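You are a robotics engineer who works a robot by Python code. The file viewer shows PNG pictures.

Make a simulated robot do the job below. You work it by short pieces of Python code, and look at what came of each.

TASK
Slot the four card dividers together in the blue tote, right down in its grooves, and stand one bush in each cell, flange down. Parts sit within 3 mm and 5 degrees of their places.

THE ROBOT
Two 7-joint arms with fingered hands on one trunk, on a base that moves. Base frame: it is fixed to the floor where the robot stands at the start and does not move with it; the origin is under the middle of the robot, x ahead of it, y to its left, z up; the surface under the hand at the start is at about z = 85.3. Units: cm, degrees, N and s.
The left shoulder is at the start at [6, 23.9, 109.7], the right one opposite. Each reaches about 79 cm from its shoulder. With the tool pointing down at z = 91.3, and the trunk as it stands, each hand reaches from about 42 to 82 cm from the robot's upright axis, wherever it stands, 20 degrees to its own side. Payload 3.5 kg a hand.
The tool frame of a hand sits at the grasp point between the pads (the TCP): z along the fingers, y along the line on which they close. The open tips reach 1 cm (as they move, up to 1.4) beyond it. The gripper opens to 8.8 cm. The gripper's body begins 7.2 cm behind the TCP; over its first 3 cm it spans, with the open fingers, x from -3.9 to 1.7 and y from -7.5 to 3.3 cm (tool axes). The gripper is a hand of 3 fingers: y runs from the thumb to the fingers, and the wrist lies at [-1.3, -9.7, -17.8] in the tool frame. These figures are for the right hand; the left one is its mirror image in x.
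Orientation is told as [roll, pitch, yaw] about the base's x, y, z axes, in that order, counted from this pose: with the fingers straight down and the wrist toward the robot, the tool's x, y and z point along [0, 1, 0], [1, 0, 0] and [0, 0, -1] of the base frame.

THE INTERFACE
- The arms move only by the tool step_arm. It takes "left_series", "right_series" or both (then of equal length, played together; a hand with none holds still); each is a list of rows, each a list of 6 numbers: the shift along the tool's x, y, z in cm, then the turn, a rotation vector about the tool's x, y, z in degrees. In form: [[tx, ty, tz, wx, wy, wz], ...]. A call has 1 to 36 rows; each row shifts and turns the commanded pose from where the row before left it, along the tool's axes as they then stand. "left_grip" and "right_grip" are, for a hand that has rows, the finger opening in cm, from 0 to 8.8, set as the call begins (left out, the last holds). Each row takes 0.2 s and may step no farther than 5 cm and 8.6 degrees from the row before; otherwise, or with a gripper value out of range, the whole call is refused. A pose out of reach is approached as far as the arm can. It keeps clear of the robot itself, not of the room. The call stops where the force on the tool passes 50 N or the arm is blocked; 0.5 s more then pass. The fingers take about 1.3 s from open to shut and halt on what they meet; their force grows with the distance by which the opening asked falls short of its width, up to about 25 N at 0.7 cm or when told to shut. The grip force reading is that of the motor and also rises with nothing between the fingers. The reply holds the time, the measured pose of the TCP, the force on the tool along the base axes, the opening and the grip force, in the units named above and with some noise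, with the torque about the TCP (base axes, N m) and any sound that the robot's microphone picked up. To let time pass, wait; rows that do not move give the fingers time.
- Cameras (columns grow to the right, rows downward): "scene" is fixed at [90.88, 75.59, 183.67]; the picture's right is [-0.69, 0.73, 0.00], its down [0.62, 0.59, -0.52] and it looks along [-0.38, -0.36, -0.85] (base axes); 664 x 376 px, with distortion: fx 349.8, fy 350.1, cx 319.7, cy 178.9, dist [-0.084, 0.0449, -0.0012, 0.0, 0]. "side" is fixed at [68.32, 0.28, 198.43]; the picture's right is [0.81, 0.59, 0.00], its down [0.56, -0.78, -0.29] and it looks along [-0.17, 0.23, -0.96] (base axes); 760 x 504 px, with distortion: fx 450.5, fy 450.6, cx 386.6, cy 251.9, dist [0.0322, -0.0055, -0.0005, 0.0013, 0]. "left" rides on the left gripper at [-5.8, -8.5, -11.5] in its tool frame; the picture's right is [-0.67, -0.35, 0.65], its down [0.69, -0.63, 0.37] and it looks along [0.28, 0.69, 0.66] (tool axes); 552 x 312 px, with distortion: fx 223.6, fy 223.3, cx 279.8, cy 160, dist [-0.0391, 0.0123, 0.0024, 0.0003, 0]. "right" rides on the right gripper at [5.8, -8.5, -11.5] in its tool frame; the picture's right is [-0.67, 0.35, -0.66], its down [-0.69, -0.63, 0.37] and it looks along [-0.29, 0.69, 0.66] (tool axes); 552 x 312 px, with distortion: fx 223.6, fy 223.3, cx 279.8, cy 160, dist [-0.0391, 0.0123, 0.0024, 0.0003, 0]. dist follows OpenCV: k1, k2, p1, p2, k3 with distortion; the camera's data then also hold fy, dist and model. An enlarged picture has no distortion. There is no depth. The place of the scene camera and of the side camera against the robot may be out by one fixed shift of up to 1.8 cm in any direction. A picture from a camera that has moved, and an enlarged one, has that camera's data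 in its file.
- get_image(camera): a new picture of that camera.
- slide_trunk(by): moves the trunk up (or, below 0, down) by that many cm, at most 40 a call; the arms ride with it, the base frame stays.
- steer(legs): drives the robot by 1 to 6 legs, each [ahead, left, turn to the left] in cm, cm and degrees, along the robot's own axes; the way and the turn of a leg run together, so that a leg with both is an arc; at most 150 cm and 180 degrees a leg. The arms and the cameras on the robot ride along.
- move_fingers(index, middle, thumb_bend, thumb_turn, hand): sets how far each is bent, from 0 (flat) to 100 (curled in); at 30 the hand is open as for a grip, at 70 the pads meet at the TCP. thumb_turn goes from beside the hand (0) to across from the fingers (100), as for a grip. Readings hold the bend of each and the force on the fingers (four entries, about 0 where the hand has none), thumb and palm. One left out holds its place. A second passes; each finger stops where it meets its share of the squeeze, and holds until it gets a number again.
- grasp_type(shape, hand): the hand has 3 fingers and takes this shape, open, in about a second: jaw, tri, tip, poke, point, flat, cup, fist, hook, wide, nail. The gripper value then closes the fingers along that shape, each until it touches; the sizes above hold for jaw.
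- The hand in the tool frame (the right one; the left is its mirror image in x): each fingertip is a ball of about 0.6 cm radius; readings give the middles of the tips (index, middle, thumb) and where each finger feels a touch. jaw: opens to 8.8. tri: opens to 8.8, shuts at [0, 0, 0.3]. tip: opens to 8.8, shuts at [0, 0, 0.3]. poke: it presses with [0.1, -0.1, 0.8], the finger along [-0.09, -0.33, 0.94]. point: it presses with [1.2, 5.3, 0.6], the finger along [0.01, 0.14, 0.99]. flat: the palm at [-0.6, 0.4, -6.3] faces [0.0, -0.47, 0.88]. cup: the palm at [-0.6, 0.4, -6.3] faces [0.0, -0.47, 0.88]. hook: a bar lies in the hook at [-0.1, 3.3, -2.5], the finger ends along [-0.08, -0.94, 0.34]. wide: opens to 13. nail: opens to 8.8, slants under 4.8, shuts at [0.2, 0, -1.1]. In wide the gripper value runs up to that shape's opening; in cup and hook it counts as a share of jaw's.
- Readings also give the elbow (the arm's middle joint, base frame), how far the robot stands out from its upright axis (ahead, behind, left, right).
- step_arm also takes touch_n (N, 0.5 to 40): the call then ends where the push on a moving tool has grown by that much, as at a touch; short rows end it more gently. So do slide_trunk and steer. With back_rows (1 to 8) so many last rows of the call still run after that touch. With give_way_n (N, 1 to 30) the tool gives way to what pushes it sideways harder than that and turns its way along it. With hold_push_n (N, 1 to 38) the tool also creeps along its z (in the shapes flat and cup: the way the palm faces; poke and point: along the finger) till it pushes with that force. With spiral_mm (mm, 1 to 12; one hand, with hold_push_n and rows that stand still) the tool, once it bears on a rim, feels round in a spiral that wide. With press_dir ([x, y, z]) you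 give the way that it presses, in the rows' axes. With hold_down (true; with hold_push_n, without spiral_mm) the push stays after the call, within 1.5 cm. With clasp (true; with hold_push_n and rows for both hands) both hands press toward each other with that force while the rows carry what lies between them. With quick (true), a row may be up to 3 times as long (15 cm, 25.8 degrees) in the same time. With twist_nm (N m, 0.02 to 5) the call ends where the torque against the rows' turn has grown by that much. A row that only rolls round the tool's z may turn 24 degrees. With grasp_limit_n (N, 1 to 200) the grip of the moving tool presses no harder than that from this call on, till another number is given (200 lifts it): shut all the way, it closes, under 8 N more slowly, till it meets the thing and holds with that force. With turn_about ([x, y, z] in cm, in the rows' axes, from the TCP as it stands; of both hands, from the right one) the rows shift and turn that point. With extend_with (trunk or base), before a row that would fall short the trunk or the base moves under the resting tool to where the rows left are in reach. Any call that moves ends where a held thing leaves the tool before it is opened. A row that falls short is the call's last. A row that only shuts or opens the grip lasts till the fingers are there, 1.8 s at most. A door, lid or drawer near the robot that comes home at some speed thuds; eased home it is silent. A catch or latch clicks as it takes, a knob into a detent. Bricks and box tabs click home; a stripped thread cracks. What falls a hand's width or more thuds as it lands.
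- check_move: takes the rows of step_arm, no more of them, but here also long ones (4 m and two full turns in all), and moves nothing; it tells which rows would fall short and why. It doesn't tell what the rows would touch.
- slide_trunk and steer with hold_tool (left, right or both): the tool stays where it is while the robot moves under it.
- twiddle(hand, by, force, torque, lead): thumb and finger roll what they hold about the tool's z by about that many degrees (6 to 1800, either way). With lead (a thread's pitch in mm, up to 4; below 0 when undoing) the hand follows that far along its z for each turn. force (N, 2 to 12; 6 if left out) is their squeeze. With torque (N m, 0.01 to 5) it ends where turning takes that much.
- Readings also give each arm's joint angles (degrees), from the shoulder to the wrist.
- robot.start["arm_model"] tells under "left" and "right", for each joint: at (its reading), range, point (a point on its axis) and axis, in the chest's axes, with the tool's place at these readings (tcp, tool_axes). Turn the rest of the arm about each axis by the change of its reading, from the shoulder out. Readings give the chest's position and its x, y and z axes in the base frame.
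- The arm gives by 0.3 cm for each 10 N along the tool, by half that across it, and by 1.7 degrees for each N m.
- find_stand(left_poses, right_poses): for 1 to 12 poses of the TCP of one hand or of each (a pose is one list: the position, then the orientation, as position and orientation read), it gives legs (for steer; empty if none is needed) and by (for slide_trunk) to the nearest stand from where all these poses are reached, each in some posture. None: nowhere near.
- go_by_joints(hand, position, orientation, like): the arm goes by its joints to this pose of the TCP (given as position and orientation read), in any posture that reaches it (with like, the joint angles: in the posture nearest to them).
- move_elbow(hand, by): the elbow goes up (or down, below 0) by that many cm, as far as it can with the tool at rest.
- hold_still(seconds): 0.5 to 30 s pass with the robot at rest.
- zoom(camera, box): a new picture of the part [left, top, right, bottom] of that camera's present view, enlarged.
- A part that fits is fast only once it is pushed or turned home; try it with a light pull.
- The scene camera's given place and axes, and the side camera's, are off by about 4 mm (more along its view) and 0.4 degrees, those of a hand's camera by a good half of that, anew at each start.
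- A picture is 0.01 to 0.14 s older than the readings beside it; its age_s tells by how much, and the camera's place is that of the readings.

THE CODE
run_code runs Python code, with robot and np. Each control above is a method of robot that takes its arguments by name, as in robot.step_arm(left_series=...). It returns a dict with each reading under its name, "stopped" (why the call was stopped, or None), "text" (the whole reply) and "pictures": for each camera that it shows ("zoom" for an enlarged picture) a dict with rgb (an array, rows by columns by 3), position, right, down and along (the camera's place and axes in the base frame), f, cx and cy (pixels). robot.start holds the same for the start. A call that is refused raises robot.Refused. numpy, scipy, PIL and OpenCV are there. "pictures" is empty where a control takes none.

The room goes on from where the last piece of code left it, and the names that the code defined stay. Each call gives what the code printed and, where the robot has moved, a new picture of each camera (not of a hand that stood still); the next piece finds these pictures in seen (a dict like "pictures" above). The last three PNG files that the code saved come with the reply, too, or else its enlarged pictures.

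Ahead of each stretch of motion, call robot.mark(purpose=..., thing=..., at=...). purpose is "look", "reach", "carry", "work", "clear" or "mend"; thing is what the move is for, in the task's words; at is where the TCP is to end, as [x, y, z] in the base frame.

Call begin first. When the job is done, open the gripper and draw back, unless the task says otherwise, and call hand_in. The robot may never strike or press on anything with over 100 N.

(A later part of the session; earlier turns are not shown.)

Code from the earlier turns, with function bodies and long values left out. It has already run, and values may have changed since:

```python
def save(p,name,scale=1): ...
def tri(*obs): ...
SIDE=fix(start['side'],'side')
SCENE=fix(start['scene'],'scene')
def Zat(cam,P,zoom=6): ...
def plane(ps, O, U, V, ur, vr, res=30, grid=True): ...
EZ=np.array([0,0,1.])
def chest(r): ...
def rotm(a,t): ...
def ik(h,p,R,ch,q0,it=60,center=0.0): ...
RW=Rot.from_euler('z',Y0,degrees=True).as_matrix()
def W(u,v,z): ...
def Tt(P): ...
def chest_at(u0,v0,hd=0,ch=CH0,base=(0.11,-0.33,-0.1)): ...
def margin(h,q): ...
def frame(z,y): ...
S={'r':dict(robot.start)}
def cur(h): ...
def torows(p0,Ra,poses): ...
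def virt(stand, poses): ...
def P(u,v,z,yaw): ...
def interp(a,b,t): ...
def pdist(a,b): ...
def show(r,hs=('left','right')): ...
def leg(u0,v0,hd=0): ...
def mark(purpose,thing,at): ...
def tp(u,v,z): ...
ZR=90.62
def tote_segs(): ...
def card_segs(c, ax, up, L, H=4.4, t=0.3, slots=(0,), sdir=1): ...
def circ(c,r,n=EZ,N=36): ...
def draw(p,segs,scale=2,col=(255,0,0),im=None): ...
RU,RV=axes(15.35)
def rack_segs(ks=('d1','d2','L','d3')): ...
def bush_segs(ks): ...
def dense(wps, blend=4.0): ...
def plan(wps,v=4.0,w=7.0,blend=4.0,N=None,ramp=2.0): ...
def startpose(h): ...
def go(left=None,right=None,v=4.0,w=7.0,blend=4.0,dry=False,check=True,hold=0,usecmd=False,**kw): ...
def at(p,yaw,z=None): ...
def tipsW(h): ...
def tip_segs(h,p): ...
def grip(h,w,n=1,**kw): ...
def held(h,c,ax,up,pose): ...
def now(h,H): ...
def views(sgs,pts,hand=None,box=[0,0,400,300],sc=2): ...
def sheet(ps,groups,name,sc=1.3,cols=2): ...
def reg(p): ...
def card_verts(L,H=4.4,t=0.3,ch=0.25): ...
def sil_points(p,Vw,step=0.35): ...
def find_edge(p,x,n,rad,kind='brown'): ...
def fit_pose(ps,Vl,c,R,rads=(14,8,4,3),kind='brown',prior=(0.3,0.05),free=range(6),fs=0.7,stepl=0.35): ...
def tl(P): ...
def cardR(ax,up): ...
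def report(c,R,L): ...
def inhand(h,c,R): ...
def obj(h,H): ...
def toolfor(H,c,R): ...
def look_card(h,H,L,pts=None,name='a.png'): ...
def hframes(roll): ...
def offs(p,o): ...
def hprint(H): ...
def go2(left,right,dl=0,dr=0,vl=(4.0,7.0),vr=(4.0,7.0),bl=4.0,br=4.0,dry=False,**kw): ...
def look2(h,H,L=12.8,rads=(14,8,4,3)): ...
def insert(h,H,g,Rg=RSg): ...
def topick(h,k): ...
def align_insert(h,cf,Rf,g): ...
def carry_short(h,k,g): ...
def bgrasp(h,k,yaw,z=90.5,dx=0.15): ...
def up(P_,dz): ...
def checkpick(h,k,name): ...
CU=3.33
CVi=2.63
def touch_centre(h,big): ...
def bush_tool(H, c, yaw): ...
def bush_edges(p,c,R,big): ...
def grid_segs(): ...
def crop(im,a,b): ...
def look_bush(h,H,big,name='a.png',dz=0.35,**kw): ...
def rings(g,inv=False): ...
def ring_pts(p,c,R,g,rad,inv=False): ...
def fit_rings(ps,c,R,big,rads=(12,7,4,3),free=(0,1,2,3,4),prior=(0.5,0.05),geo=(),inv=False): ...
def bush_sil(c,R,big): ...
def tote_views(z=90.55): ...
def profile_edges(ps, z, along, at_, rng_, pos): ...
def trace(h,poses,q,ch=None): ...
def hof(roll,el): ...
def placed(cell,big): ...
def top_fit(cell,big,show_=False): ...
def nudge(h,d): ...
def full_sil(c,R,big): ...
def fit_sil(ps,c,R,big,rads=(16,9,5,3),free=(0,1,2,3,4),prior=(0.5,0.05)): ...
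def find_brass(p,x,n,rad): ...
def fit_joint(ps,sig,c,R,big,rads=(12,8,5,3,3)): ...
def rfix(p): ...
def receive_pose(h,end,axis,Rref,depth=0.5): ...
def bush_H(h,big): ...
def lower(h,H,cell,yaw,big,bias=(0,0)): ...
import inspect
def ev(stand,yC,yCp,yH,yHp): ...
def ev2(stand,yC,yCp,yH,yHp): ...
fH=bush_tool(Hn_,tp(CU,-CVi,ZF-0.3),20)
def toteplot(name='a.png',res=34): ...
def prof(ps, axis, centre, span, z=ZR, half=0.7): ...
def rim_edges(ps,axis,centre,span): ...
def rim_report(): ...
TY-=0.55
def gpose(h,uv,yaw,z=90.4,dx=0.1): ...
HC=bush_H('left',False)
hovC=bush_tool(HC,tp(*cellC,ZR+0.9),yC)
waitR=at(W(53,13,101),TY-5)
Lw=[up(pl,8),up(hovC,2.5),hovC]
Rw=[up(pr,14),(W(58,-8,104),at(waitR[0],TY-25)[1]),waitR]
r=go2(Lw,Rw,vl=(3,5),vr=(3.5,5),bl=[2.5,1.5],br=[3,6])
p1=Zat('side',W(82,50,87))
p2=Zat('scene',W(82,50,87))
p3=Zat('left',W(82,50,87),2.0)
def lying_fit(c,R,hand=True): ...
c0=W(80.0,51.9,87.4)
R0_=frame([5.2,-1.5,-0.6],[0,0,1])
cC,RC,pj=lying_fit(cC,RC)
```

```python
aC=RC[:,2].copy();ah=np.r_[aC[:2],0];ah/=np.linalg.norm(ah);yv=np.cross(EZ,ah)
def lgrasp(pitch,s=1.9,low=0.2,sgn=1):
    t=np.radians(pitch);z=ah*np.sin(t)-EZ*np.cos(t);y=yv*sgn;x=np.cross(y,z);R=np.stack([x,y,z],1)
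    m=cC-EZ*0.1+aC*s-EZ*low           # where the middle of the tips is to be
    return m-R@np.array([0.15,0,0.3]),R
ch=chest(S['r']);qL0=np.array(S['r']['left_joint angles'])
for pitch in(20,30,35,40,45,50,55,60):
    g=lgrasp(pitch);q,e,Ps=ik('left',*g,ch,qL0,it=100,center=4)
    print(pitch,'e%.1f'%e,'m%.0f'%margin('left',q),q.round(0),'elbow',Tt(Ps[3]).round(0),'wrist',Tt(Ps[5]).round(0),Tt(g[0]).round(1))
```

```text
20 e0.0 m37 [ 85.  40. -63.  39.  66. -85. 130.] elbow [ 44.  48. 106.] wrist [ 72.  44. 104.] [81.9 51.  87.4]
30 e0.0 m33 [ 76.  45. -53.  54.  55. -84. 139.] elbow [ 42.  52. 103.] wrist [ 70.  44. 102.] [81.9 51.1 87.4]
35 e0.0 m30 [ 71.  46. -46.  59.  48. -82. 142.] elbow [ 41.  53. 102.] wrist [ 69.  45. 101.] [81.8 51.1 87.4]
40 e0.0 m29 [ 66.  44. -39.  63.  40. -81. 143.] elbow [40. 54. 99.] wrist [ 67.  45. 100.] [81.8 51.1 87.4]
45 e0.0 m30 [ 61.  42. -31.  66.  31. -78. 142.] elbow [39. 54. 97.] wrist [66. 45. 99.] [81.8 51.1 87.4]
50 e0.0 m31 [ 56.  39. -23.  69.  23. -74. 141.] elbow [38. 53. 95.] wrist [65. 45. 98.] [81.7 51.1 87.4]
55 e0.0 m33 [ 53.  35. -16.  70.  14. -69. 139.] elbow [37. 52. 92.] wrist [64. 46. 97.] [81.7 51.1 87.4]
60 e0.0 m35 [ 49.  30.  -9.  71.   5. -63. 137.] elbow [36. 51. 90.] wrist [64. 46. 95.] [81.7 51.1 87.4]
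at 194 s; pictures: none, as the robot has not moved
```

```python
gL=lgrasp(20);qg,e,Ps=ik('left',*gL,ch,qL0,it=100,center=4)
HLc=(gL[1].T@(cC-EZ*0.1-gL[0]),gL[1].T@RC);aT=HLc[1][:,2];print(HLc[0].round(2),aT.round(2))
qR0=np.array([111.1,-3,-79.4,75,-151,93.3,-121.8]);qRw=np.array([112.7,46.6,-75.7,118.3,-146.9,113.7,-116.4])
def giver(Pend,a,roll):
    # tool frame with the bush axis along a; roll about a, 0: tool y nearest to forward
    B=frame(RW.T@a,[1,0,0]);Bt=np.stack([np.cross([0,1,0],aT),[0,1,0],aT],1);Bt[:,0]/=np.linalg.norm(Bt[:,0]);Bt[:,1]=np.cross(Bt[:,2],Bt[:,0])
    R=rotm(a,np.radians(roll))@B@Bt.T;c=Pend-a*5.46;return c-R@HLc[0],R
def taker(Pend,a,roll):
    R=rotm(a,np.radians(roll))@frame(RW.T@-a,[1,0,0]);return Pend+R[:,2]*0.5,R
out=[]
for (u,v,z) in[(60,18,108),(62,24,108),(60,18,114),(62,24,114),(64,20,104)]:
  for el in(15,30,45):
    for az in(-20,0,20):
        a=RW@np.array([np.cos(np.radians(el))*np.sin(np.radians(az)),-np.cos(np.radians(el))*np.cos(np.radians(az)),np.sin(np.radians(el))]);Pe=W(u,v,z)
        bl=[];br=[]
        for roll in(-50,-25,0,25,50):
            g=giver(Pe,a,roll);q,e,Ps=ik('left',*g,ch,qg,it=40,center=3);bl.append((margin('left',q)-10*e-max(0,103-Ps[3][2])*2,roll,round(Ps[3][2]),round(pdist(g,gL)[1])))
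            g=taker(Pe,a,roll);q,e,Ps=ik('right',*g,ch,qRw,it=40,center=3);br.append((margin('right',q)-10*e-max(0,103-Ps[3][2])*2,roll,round(Ps[3][2]),round(pdist(g,fH)[1])))
        out.append((min(max(bl)[0],max(br)[0]),(u,v,z),el,az,max(bl),max(br)))
out.sort(key=lambda o:-o[0])
for o in out[:15]:print(np.round(o[0]),o[1:4],np.round(o[4]),np.round(o[5]))
```

```text
[ 1.79  0.   -0.73] [-0.9   0.    0.44]
46.0 ((64, 20, 104), 15, 20) [ 46. -25. 109.  68.] [ 54. -50. 105.  91.]
46.0 ((64, 20, 104), 30, 20) [ 46. -25. 104.  79.] [ 48. -50. 110.  83.]
43.0 ((62, 24, 108), 15, 20) [ 43. -25. 111.  68.] [ 51. -50. 107.  91.]
42.0 ((62, 24, 108), 30, 20) [ 42. -25. 107.  79.] [ 47.   0. 106.  61.]
41.0 ((64, 20, 104), 30, 0) [ 41. -25. 104.  90.] [ 50.  50. 113.  66.]
40.0 ((60, 18, 114), 30, 20) [ 40. -25. 110.  79.] [ 52. -50. 116.  83.]
40.0 ((64, 20, 104), 45, 20) [ 40. -25. 100.  91.] [ 45.   0. 109.  47.]
40.0 ((60, 18, 114), 15, 20) [ 40. -25. 115.  68.] [ 56. -50. 110.  91.]
39.0 ((60, 18, 108), 15, 20) [ 39. -25. 111.  68.] [ 53. -50. 106.  91.]
38.0 ((60, 18, 114), 45, 20) [ 38. -25. 105.  91.] [ 48.   0. 114.  47.]
38.0 ((60, 18, 114), 45, 0) [ 38. -25. 105.  98.] [ 38. -50. 120.  82.]
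37.0 ((62, 24, 114), 15, 0) [ 37.   0. 113.  78.] [ 37.  50. 104.  80.]
37.0 ((60, 18, 108), 30, 0) [ 42. -25. 106.  90.] [ 37.  50. 113.  66.]
37.0 ((62, 24, 108), 45, 20) [ 37. -25. 102.  91.] [ 43. -50. 118.  77.]
37.0 ((60, 18, 114), 30, 0) [ 37. -25. 109.  90.] [ 38. -50. 115.  90.]
at 194 s; pictures: none, as the robot has not moved
```

```python
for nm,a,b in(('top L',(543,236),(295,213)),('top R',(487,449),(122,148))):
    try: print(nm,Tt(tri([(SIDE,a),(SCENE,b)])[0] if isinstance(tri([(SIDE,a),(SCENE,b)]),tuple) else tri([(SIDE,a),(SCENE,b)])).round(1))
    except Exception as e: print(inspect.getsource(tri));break
cellH=(CU,CVi);cellC=(CU,-CVi);yH=20
HH=(np.array([-0.2,-0.03,4.89]),np.diag([1,-1,-1.]))
hovH=bush_tool(HH,tp(*cellH,ZR+0.9),yH)
parkL=(W(74,68,100),gL[1])
pl=cur('left');pr=cur('right')
Lw=[parkL];Rw=[(W(58,-8,104),at(waitR[0],TY-25)[1]),up(hovH,4),hovH]
print(trace('left',Lw,S['r']['left_joint angles']));print(trace('right',Rw+[up(hovH,-6)],S['r']['right_joint angles']))
go2(Lw,Rw+[up(hovH,-6)],vl=(3.5,7),vr=(3,5),br=[6,2.5,1],dry=True)
```

```text
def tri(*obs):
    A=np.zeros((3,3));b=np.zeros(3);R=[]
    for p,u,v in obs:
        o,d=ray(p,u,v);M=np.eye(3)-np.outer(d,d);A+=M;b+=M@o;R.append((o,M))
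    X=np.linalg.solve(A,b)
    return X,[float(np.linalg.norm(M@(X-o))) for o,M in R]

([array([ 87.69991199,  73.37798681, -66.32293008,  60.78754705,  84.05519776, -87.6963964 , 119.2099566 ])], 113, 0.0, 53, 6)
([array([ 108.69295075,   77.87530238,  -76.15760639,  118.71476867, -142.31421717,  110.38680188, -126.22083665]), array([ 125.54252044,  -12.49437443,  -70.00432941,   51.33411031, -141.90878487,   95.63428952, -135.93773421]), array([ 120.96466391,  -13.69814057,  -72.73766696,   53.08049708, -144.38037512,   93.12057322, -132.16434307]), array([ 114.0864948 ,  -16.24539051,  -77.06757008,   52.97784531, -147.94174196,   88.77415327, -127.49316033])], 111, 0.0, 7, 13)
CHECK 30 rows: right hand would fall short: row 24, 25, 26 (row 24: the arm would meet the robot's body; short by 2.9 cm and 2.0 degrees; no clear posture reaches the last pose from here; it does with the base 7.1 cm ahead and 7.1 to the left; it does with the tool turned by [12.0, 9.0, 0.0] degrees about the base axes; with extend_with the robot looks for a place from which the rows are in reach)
at 194 s; pictures: scene, side
```

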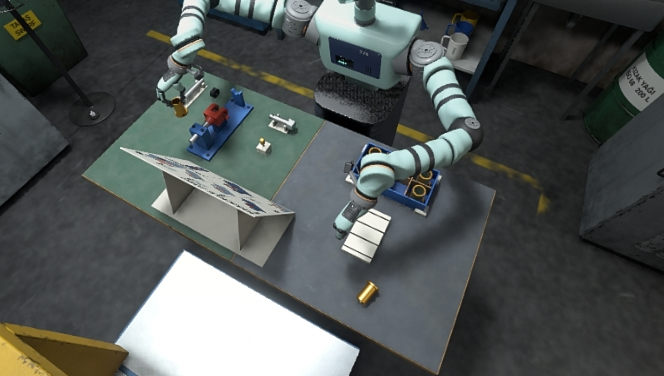

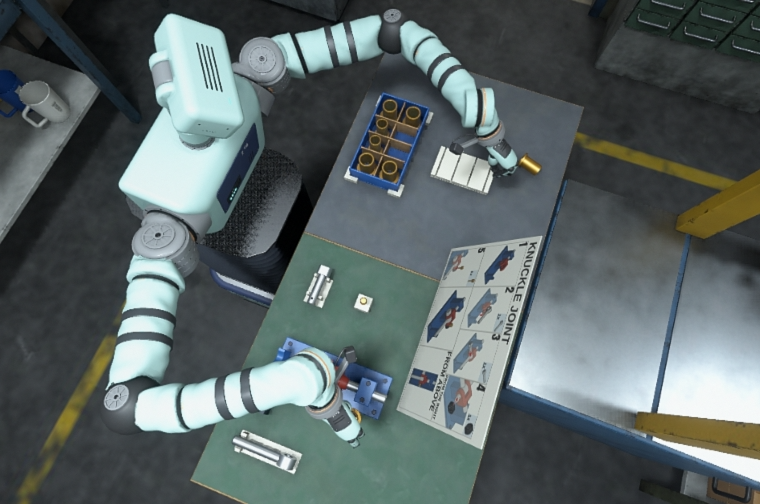

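```python
for nm,a,b in(('top L',(543,236),(295,213)),('top R',(487,449),(122,148))):
    X,e=tri((SIDE,*a),(SCENE,*b));print(nm,Tt(X).round(1),np.round(e,1))
def test(cell,yaw,stand=None):
    hv=bush_tool(HH,tp(*cell,ZR+0.9),yaw);Rw=[(W(58,-8,104),at(waitR[0],TY-25)[1]),up(hv,4),hv,up(hv,-6)];Lw=[parkL]*4
    if stand: Rw=virt(stand,Rw);Lw=virt(stand,Lw)
    t=robot.check_move(left_series=torows(*cur('left'),Lw),right_series=torows(*cur('right'),Rw))['text'].split('\n')[0]
    Q=trace('right',Rw,S['r']['right_joint angles'])
    print(cell,yaw,stand,t[:110],Q[0][-1].round(0),Q[1:])
for yaw in(28,35,42):test((CU,CVi),yaw)
test((CU,-CVi),20)
for v0 in(22,26,30):test((CU,CVi),15,(6,v0,0))
```

```text
top L [ 83.1  25.6 109.7] [4.4 4.4]
top R [ 86.2 -20.  112.4] [0.5 0.5]
(3.33, 2.63) 28 None right hand would fall short: row 2, 3, 4 (row 2: the arm would meet the robot's body; short by 6.9 cm and 6.0  [ 112.  -13.  -76.   57. -147.   84. -132.] (110, 0.0, 10, 12)
(3.33, 2.63) 35 None right hand would fall short: row 2, 3, 4 (row 2: the arm would meet the robot's body; short by 4.5 cm and 5.0  [ 111.  -11.  -76.   59. -145.   80. -137.] (110, 0.0, 12, 12)
(3.33, 2.63) 42 None right hand would fall short: row 2, 3, 4 (row 2: the arm would meet the robot's body; short by 3.2 cm and 4.0  [ 109.  -10.  -75.   61. -142.   76. -143.] (110, 0.0, 13, 12)
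(3.33, -2.63) 20 None right hand would fall short: row 2 (row 2: the arm would meet the robot's body; short by 2.3 cm and 2.0 degree [ 111.   -4.  -80.   74. -151.   93. -122.] (112, 0.0, 13, 9)
(3.33, 2.63) 15 (6, 22, 0) right hand would fall short: row 2 (row 2: the arm would meet the robot's body; short by 2.3 cm and 2.0 degree [ 112.   -4.  -81.   74. -151.   96. -118.] (112, 0.0, 13, 9)
(3.33, 2.63) 15 (6, 26, 0) every row is in reach [ 111.    4.  -82.   86. -152.   98. -115.] (113, 0.0, 12, 8)
(3.33, 2.63) 15 (6, 30, 0) every row is in reach [ 110.   12.  -83.   96. -153.   99. -113.] (113, 0.0, 11, 7)
at 194 s; pictures: scene, side
```

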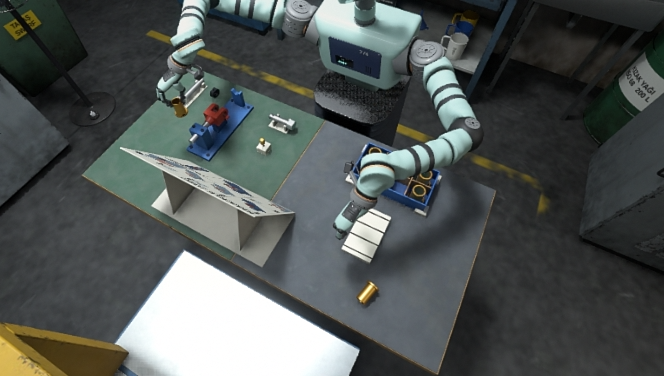

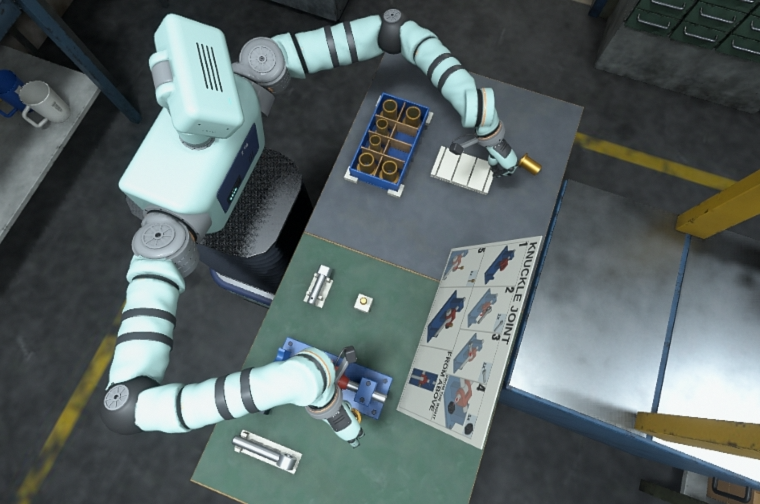

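```python
for ST3 in[(6,30,0),(6,33,0)]:
    ch3=chest_at(*ST3,ch=chest(S['r']),base=S['r']['robot x, y, heading'])
    for pitch in(15,20,25,30):
        g=lgrasp(pitch);q,e,Ps=ik('left',*g,ch3,qg,it=100,center=4)
        print(ST3,pitch,'e%.1f'%e,'m%.0f'%margin('left',q),q.round(0),'elbow',Tt(Ps[3]).round(0))
    el,az=30,20;aH=RW@np.array([np.cos(np.radians(el))*np.sin(np.radians(az)),-np.cos(np.radians(el))*np.cos(np.radians(az)),np.sin(np.radians(el))])
    Pe=W(62,ST3[1]+6,108);gv=giver(Pe,aH,-25);tk=taker(Pe,aH,0);tk0=(tk[0]+aH*7,tk[1])
    hv=bush_tool(HH,tp(CU,CVi,ZR+0.9),10);hv2=bush_tool(HH,tp(CU,-CVi,ZR+0.9),10);parkL=(W(75,68,100),gL[1]);backR=(W(60,ST3[1]-6,110),tk[1])
    Lw=[parkL,parkL,parkL,parkL,up(gL,5),gL,up(gL,8),gv,gv,(gv[0]-aH*3,gv[1]),parkL,parkL,parkL]
    Rw=[up(hv,4),hv,up(hv,-6),up(hv,4),backR,backR,backR,tk0,tk,(tk[0]+aH*3,tk[1]),(tk[0]+aH*3,tk[1]),up(hv2,3),up(hv2,-6)]
    Lw=virt(ST3,Lw);Rw=virt(ST3,Rw)
    print(robot.check_move(left_series=torows(*cur('left'),Lw),right_series=torows(*cur('right'),Rw))['text'].split('\n')[0])
    print(trace('left',Lw,S['r']['left_joint angles'])[1:],trace('right',Rw,S['r']['right_joint angles'])[1:])
```

```text
(6, 30, 0) 15 e0.4 m7 [ 97.  14. -65.   9.  67. -86. 127.] elbow [ 45.  47. 107.]
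(6, 30, 0) 20 e0.0 m29 [ 90.  22. -58.  31.  60. -95. 140.] elbow [ 45.  53. 106.]
(6, 30, 0) 25 e0.0 m26 [ 85.  26. -53.  42.  55. -97. 146.] elbow [ 45.  56. 104.]
(6, 30, 0) 30 e0.0 m22 [ 80.  27. -47.  50.  48. -97. 150.] elbow [ 44.  57. 102.]
every row is in reach
(107, 0.0, 23, 17) (104, 0.0, 9, 8)
(6, 33, 0) 15 e0.9 m2 [ 98.   9. -63.   4.  64. -86. 128.] elbow [ 45.  48. 108.]
(6, 33, 0) 20 e0.0 m21 [ 93.  17. -59.  23.  61. -93. 140.] elbow [ 45.  53. 106.]
(6, 33, 0) 25 e0.0 m24 [ 87.  22. -54.  38.  55. -97. 148.] elbow [ 45.  56. 104.]
(6, 33, 0) 30 e0.0 m20 [ 82.  23. -48.  47.  47. -98. 152.] elbow [ 45.  58. 102.]
every row is in reach
(107, 0.0, 20, 20) (104, 0.0, 8, 7)
at 194 s; pictures: scene, side
```

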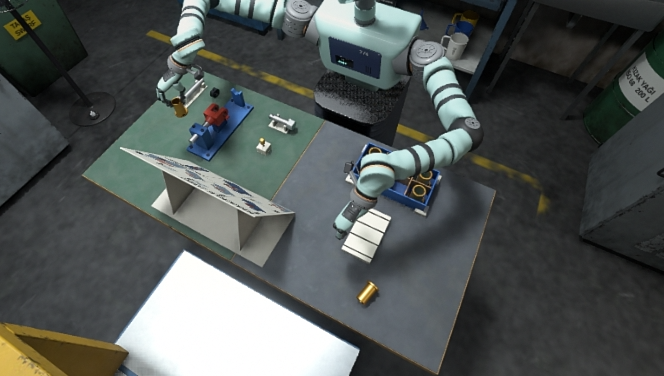

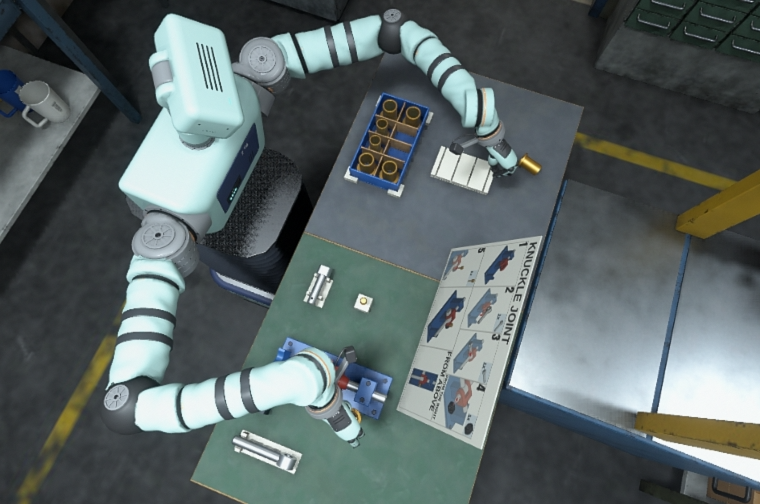

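```python
ST3=(6.2,29,0)
mark('carry','bush',cur('right')[0]+RV*13)
r=robot.steer(legs=[leg(*ST3)]);show(r)
print(r['robot x, y, heading'],r['right_finger forces'],r['right_touch'])
yH=12
hovH=bush_tool(HH,tp(*cellH,ZR+0.9),yH);gL=lgrasp(25);parkL=(W(75,68,100),gL[1])
Lw=[parkL];Rw=[up(hovH,4),hovH]
print(trace('left',Lw,S['r']['left_joint angles']));print(trace('right',Rw+[up(hovH,-6)],S['r']['right_joint angles']))
go2(Lw,Rw+[up(hovH,-6)],vl=(3.5,7),vr=(3,5),br=[2.5,1],dry=True)
```

```text
t 196.2 stopped None
  left uvz [73.81 52.17 98.64] ori [  0.4  -0.6 -10.7] F [-0.5  0.4  0. ] w 0.0 24.7 q [90, 61, -62, 79, 95, -77, 52] elb [ 40.  70. 113.]
  right uvz [ 61.86 -11.41 104.57] ori [ -0.3  -0.1 -39. ] F [ 0.2  0.4 -2.6] w 2.04 24.9 q [103, 91, -78, 103, -139, 101, -137] elb [ 28. -20. 120.]
[-1.87, 29.62, 15.5] [14.9, 8.2, 0.1, 0.0, 21.4, 0.0] [[0.41, 1.33, 0.3], [-0.85, 1.31, 0.35], [-0.12, -1.61, 0.22]]
([array([ 91.29945066,  67.58160167, -68.6489278 ,  76.92812342,  83.67580393, -99.66429214, 145.71770661])], 112, 0.0, 26, 8)
([array([ 119.95248355,   13.66641823,  -74.45512552,   92.64609526, -145.72585212,  107.49819097, -120.23800822]), array([ 116.00988952,   12.11393413,  -77.3844818 ,   93.915841  , -149.1811978 ,  105.47134291, -116.63838875]), array([ 110.04328202,    9.46304235,  -82.16488061,   93.92412899, -154.42483176,  102.1332885 , -111.91804698])], 113, 0.0, 10, 7)
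CHECK 25 rows: every row is in reach
at 196 s; pictures: scene, right, left, side
```

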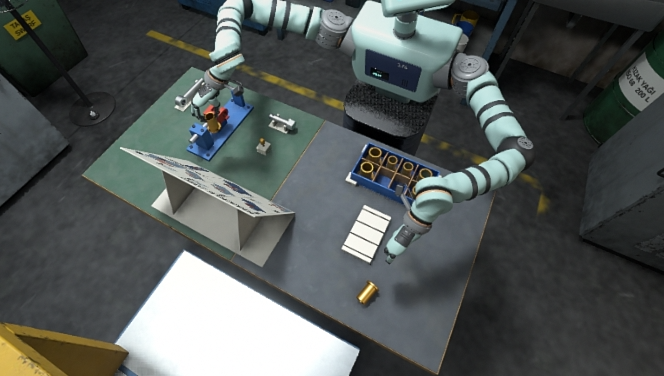

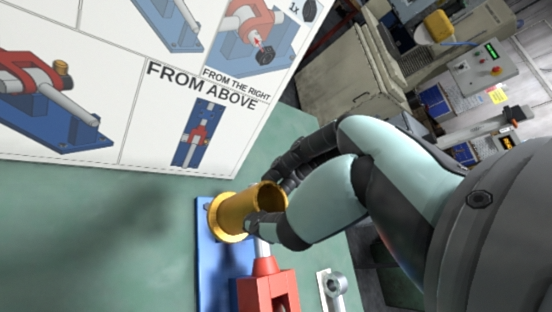

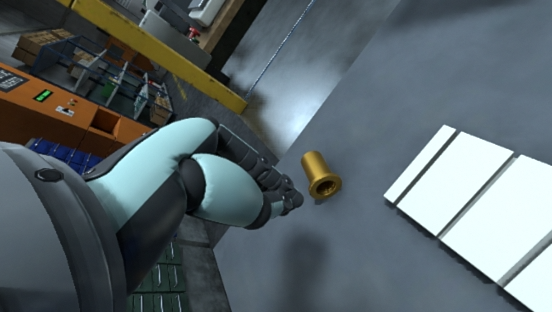

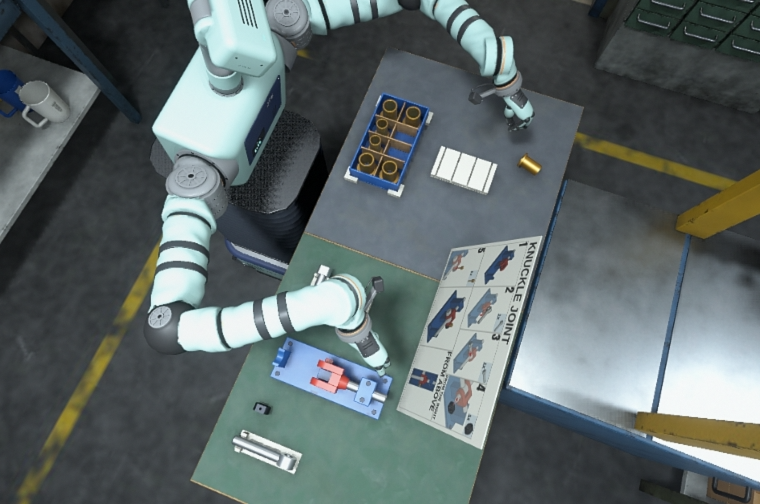

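```python
yH=16
hovH=bush_tool(HH,tp(*cellH,ZR+0.9),yH);parkL=(W(76,66,100),gL[1])
mark('carry','bush',hovH[0])
r=go2([parkL],[up(hovH,4),hovH],vl=(3.0,6),vr=(3,5),br=2.5,left_grip=5.5)
print(r['right_finger forces'],r.get('right_touch'))
HH2=look_bush('right',HH,False,dz=0)
```

```text
t 202.0 stopped None
  left uvz [ 76.07  65.74 100.  ] ori [-24.8   0.1  75.1] F [ 0.5  0.1 -0.6] w 5.45 0.1 q [92, 64, -69, 75, 84, -101, 147] elb [ 39.  71. 114.]
  right uvz [48.25 46.36 96.04] ori [ 0.2  0.  15.6] F [-0.4 -0.6 -1.1] w 2.03 25.3 q [116, 14, -79, 96, -147, 100, -116] elb [ 44.  14. 118.]
  >> left joints allow a turn about the tool's z of: [80.0, -30.0]
  >> right joints allow a turn about the tool's z of: [30.0, -60.0]
[14.0, 9.5, 0.0, 0.1, 22.7, 0.0] [[0.34, 1.37, 0.27], [-0.91, 1.25, 0.34], [-0.09, -1.47, 0.18]]
  pts [[33, 20, 33, 36], [32, 15, 19, 19]] median px 0.47 
  foot [ 3.52  2.4  91.3 ] top [ 3.6   2.34 96.78] tilt 1.0
in hand [-0.38  0.1   4.74] [0.6 0.7 0. ]
at 202 s; pictures: scene, right, left, side, a.png
```

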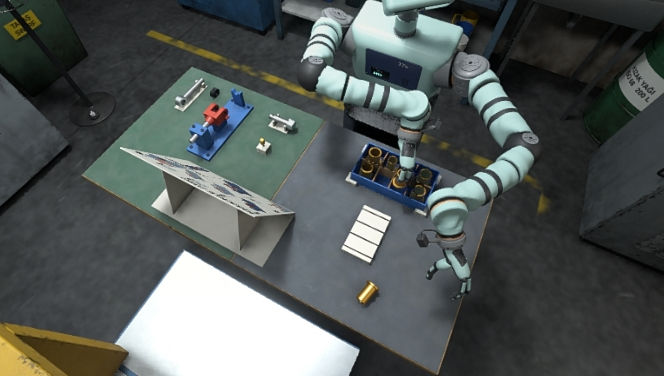

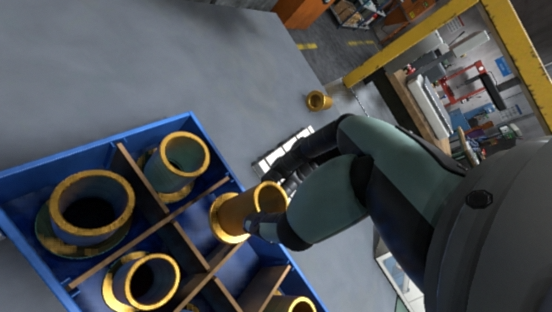

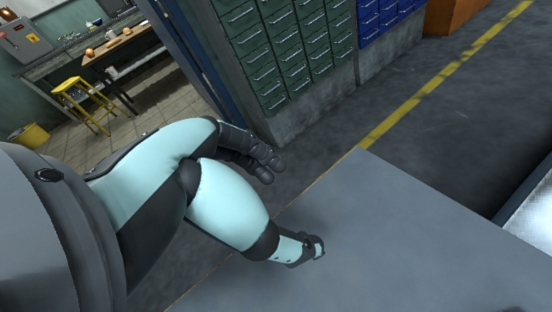

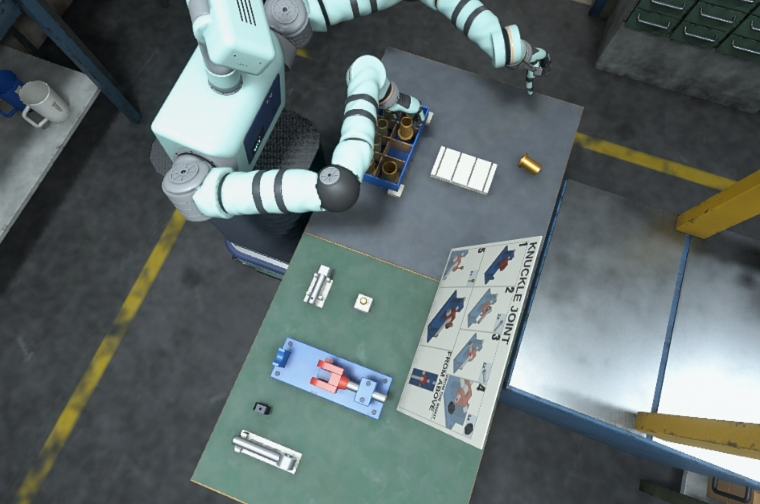

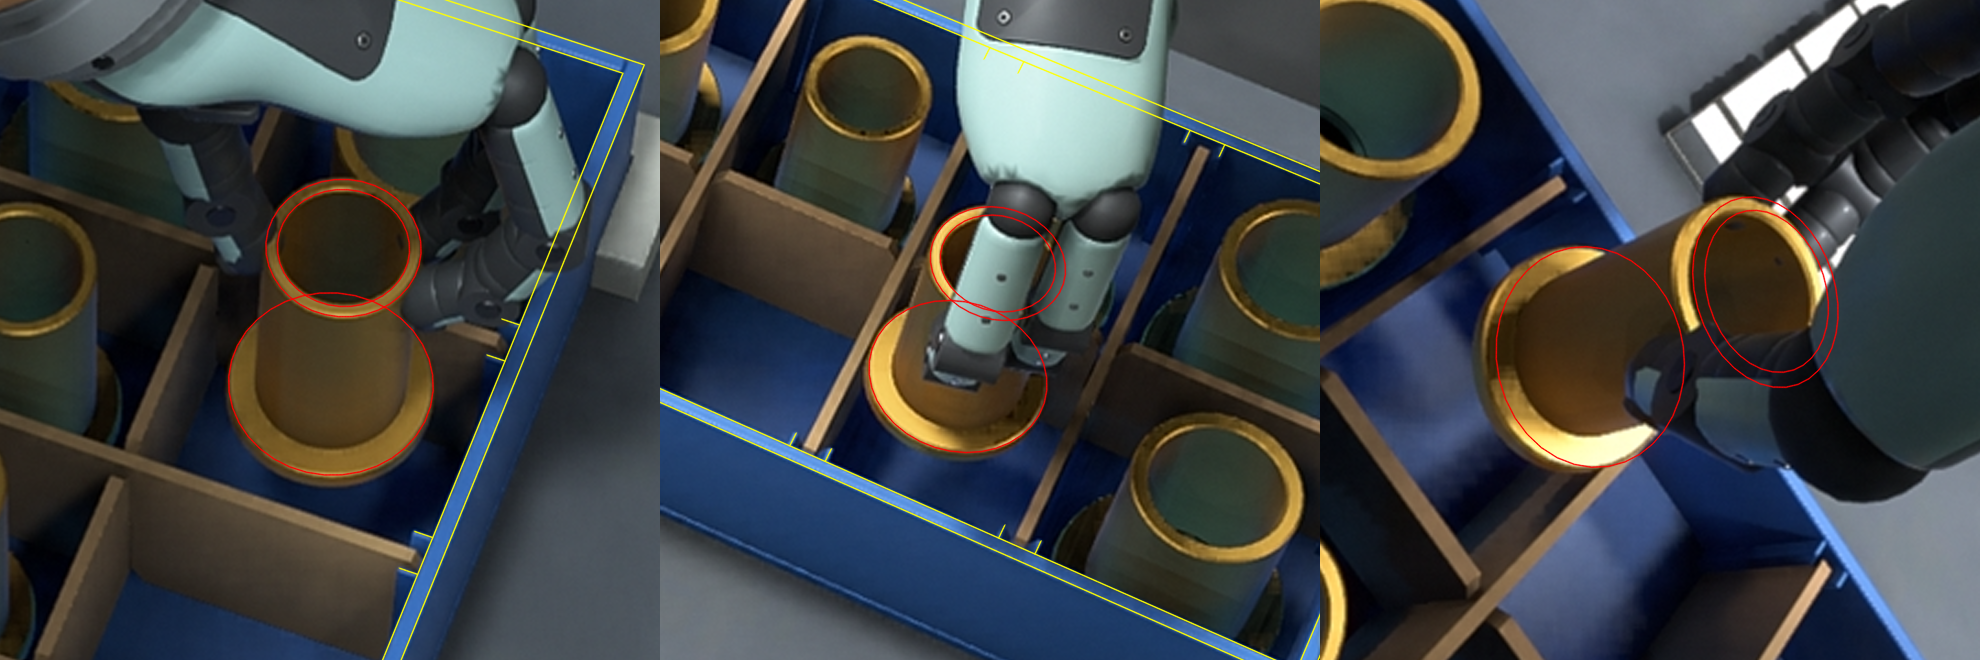

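```python
d=lower('right',HH2,cellH,yH,False)
print(S['r']['right_finger forces'],S['r']['right_touch'])
p,R=cur('right')
for t in [(0.5,2.25,0.3),(-0.9,2.25,0.3),(0,-2.3,0.3)]:print(' open',tl(p+R@np.array(t)).round(2))
```

```text
t 205.2 stopped stopped in row 13 (right hand): the force on the tool changed by as much as was asked; the commanded pose now lies on the row's line, as far along as the tool got
  right uvz [47.99 46.49 90.8 ] ori [-0.8 -0.5 15.8] F [ 0.7  0.  -0.2] w 2.05 25.1 q [118, 11, -88, 96, -144, 92, -106] elb [ 43.  16. 117.]
  >> right joints allow a turn about the tool's z of: [20.0, -60.0]
  foot by hand [ 3.32  2.46 86.07] off [-0.01 -0.17] [[0.46, 1.24, 0.26], [-0.91, 1.21, 0.39], [-0.06, -1.53, 0.16]]
  pts [[3, 0, 35, 35], [0, 0, 21, 19]] median px 0.49 
  top ring off [-0.05 -0.02]
[14.2, 10.0, 0.1, 0.1, 22.9, 0.1] [[0.46, 1.24, 0.26], [-0.91, 1.21, 0.39], [-0.06, -1.53, 0.16]]
 open [ 5.09  3.95 90.51]
 open [ 5.48  2.6  90.53]
 open [ 0.86  2.2  90.48]
at 205 s; pictures: scene, right, side, a.png
```

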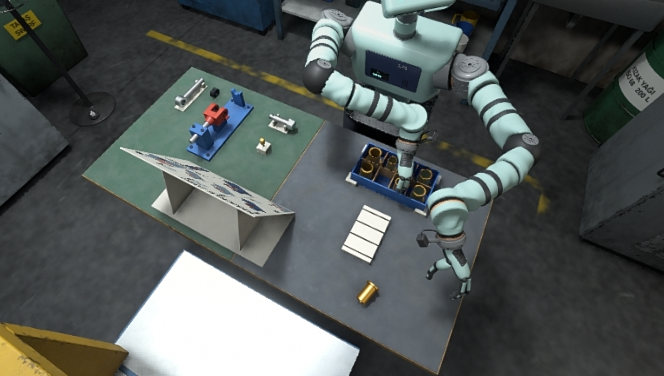

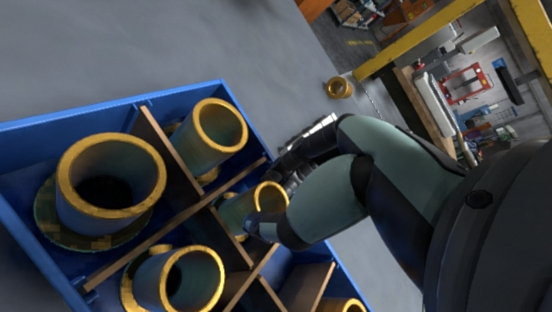

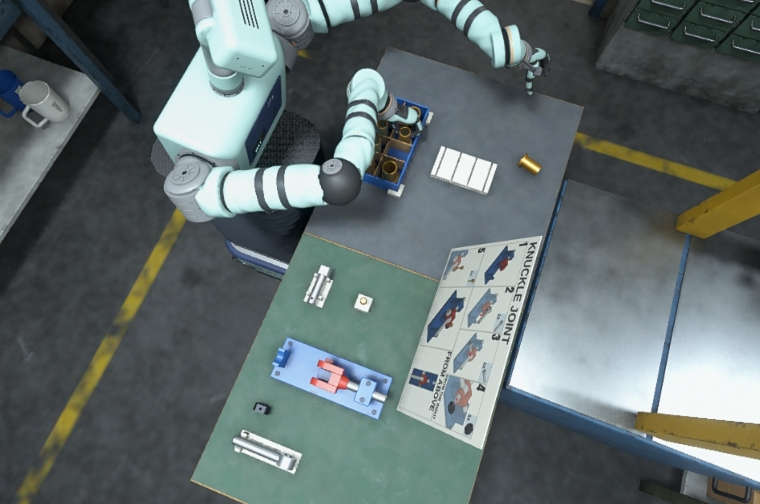

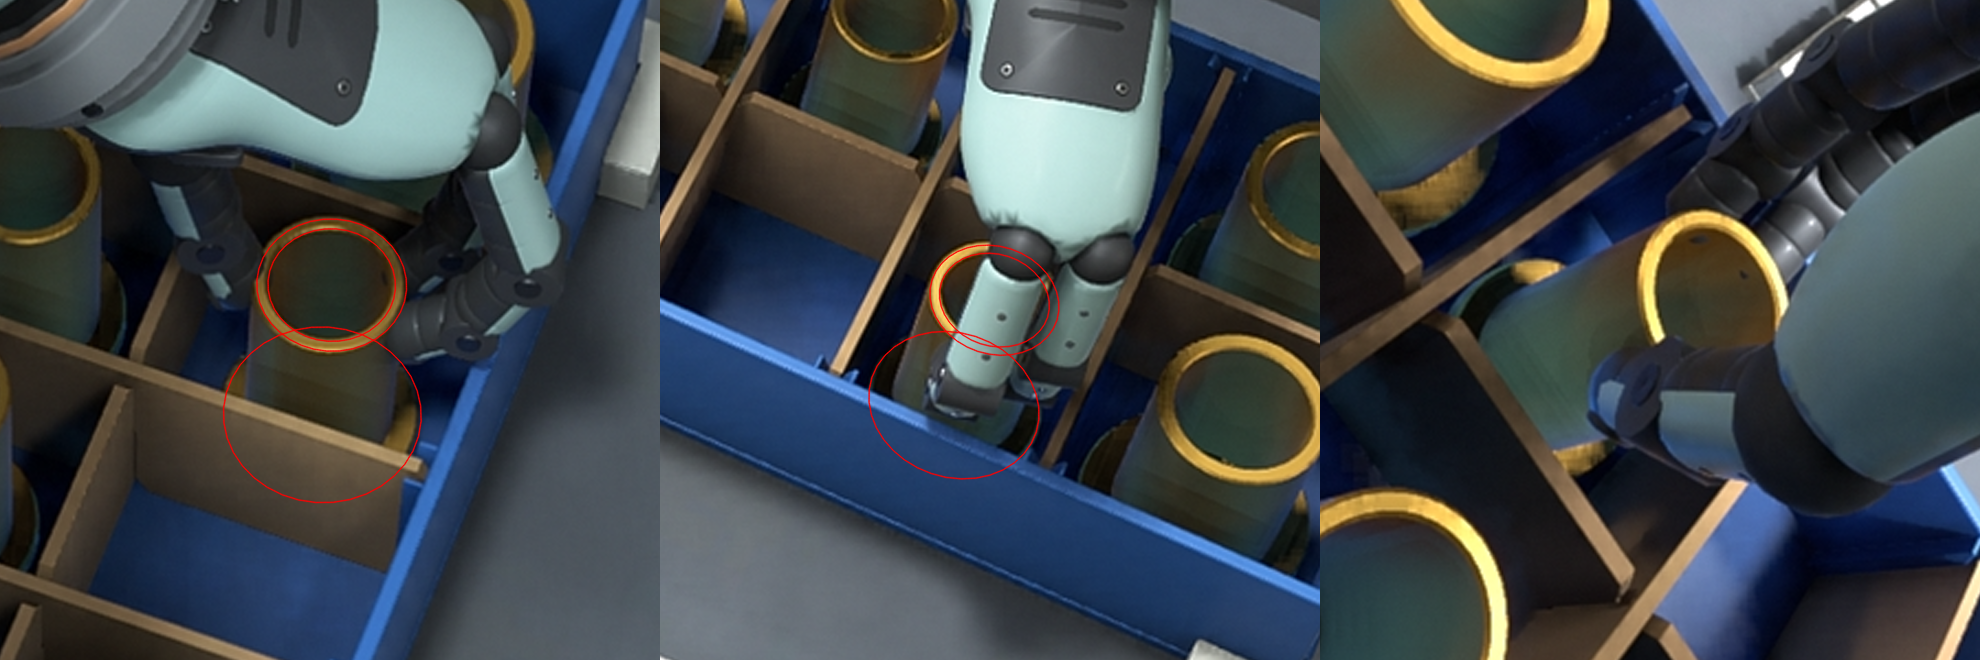

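```python
pr=cur('right')
mark('clear','bush in the far-left inner cell',pr[0]+EZ*6)
r=grip('right',3.2)
top_fit(cellH,False)
HLc=(gL[1].T@(cC-EZ*0.1-gL[0]),gL[1].T@RC);aT=HLc[1][:,2]
Pe=W(62,35,108);gv=giver(Pe,aH,-25);tk=taker(Pe,aH,0);tk0=(tk[0]+aH*7.5,tk[1])
preC=(gL[0]-gL[1][:,2]*4.0,gL[1])
pr=cur('right')
Lw=[(gL[0]-gL[1][:,2]*8.0,gL[1]),preC];Rw=[up(pr,2),up(pr,7),tk0]
print(trace('left',Lw+[gL],S['r']['left_joint angles']));print(trace('right',Rw,S['r']['right_joint angles']))
go2(Lw,Rw,dl=5,vl=(2.5,6),vr=(2.5,6),bl=2.5,br=[0.2,3],dry=True)
```

```text
t 206.5 stopped None
  right uvz [47.99 46.49 90.77] ori [-0.8 -0.6 15.7] F [-0.1 -0.4 -1. ] w 3.15 0.0 q [118, 11, -88, 96, -144, 92, -106] elb [ 43.  16. 117.]
  >> right joints allow a turn about the tool's z of: [20.0, -60.0]
   tips [[0.5, 2.25, 0.44], [-1.02, 2.23, 0.27], [0.0, -2.43, 0.27]] ff [0.0, 0.1, 0.0, 0.0, 0.0, 0.0]
  pts [[3, 0, 40, 37], [0, 0, 22, 20]] median px 0.45 
  top ring off [-0.07 -0.06]
([array([  95.25486236,   42.96849308,  -73.51086836,   64.63566281,   81.55862474, -106.01705666,  160.44200758]), array([ 93.18742967,  37.80387863, -74.52683565,  56.1751351 ,  76.5190409 , -99.10158207, 156.49458606]), array([ 91.66769963,  31.18551009, -75.69751638,  44.42834713,  71.9956997 , -90.78838009, 151.12844099])], 107, 0.0, 12, 12)
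([array([ 119.57769456,   12.15166024,  -86.94521676,   95.75201298, -142.54820467,   92.28149762, -107.86494764]), array([ 124.1808204 ,   14.759942  ,  -83.12799964,   95.20043614, -137.62299037,   94.61113543, -112.60269994]), array([  87.24043542,   49.67834168,  -43.75774329,   88.14882242,  -98.55637878,   63.90237443, -132.96856435])], 110, 0.0, 21, 7)
CHECK 16 rows: every row is in reach
at 207 s; pictures: scene, right, side, 641_zoom.png, 642_zoom.png
```

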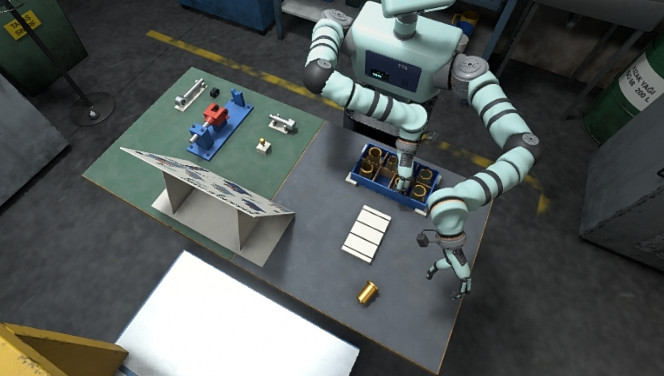

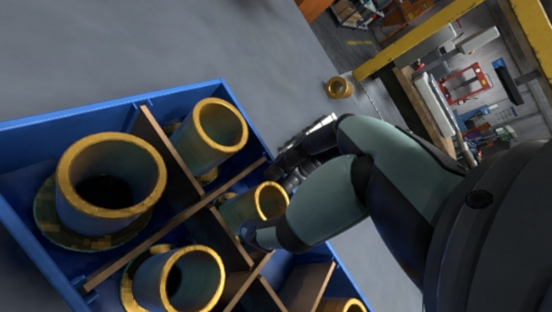

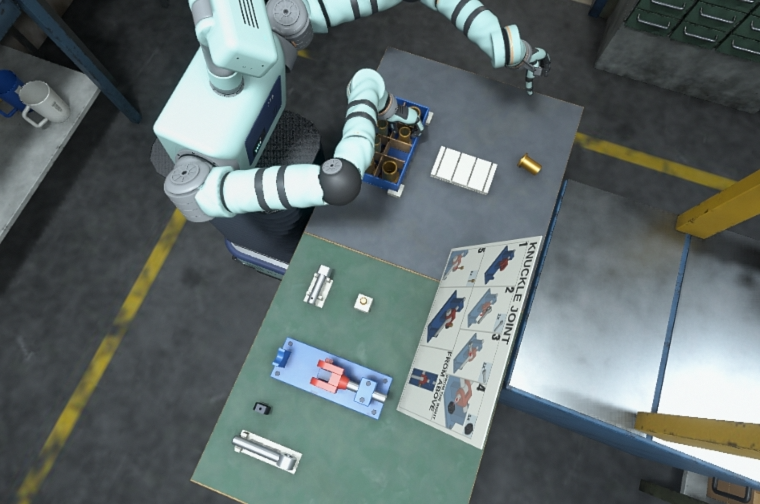

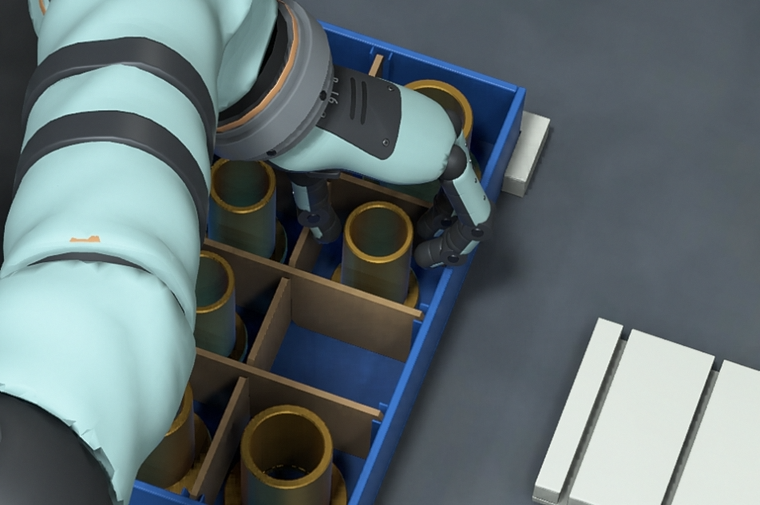

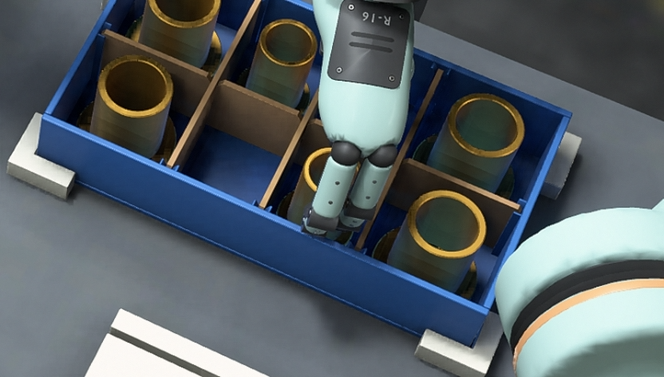

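```python
Lw=[(gL[0]-gL[1][:,2]*6.5+RU*1.0,gL[1]),preC]
mark('mend','fallen bush',preC[0])
r=go2(Lw,Rw,dl=5,vl=(2.5,6),vr=(2.5,6),bl=2.0,br=[0.2,3])
cC2,RC2,pj=lying_fit(cC,RC)
print('in tool at grasp',(gL[1].T@(cC2-gL[0])).round(2),(gL[1].T@RC2[:,2]).round(3),'planned',HLc[0].round(2))
save(np.hstack([crop(draw(p_,tip_segs('left',p_),2.0,(0,255,0),draw(p_,full_sil(cC2,RC2,False),2.0)),300,300) for p_ in pj]),'a.png')
placed(cellH,False)
```

```text
t 210.8 stopped None
  left uvz [80.14 51.67 91.31] ori [-24.8   0.   75.1] F [-0.3 -0.3  0.4] w 5.45 0.0 q [93, 39, -74, 58, 77, -100, 157] elb [ 45.  60. 109.]
  right uvz [ 63.99  29.46 111.7 ] ori [59.4  8.7 15. ] F [ 0.1 -0.1 -0.7] w 3.1 0.1 q [87, 50, -44, 89, -99, 64, -132] elb [ 43.  -8. 110.]
  >> left joints allow a turn about the tool's z of: [100.0, -30.0]
  >> right joints allow a turn about the tool's z of: [100.0, -30.0]
  pts [59, 88, 71] median 0.51 offsets [[-0.4, -0.04], [0.22, -0.3], [0.02, -0.03]]
 flange [79.67 51.61 87.41] axis [ 0.962 -0.256 -0.097] end [84.92 50.22 86.88]
in tool at grasp [ 2.07 -0.01 -0.97] [-0.861 -0.004  0.509] planned [ 1.69  0.   -0.87]
  pts [[8, 0, 60, 60], [0, 0, 49, 44]] median px 0.37 
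  placed [ 3.25  2.59 86.06] off [-0.08 -0.04]
at 211 s; pictures: scene, right, left, side, a.png
```

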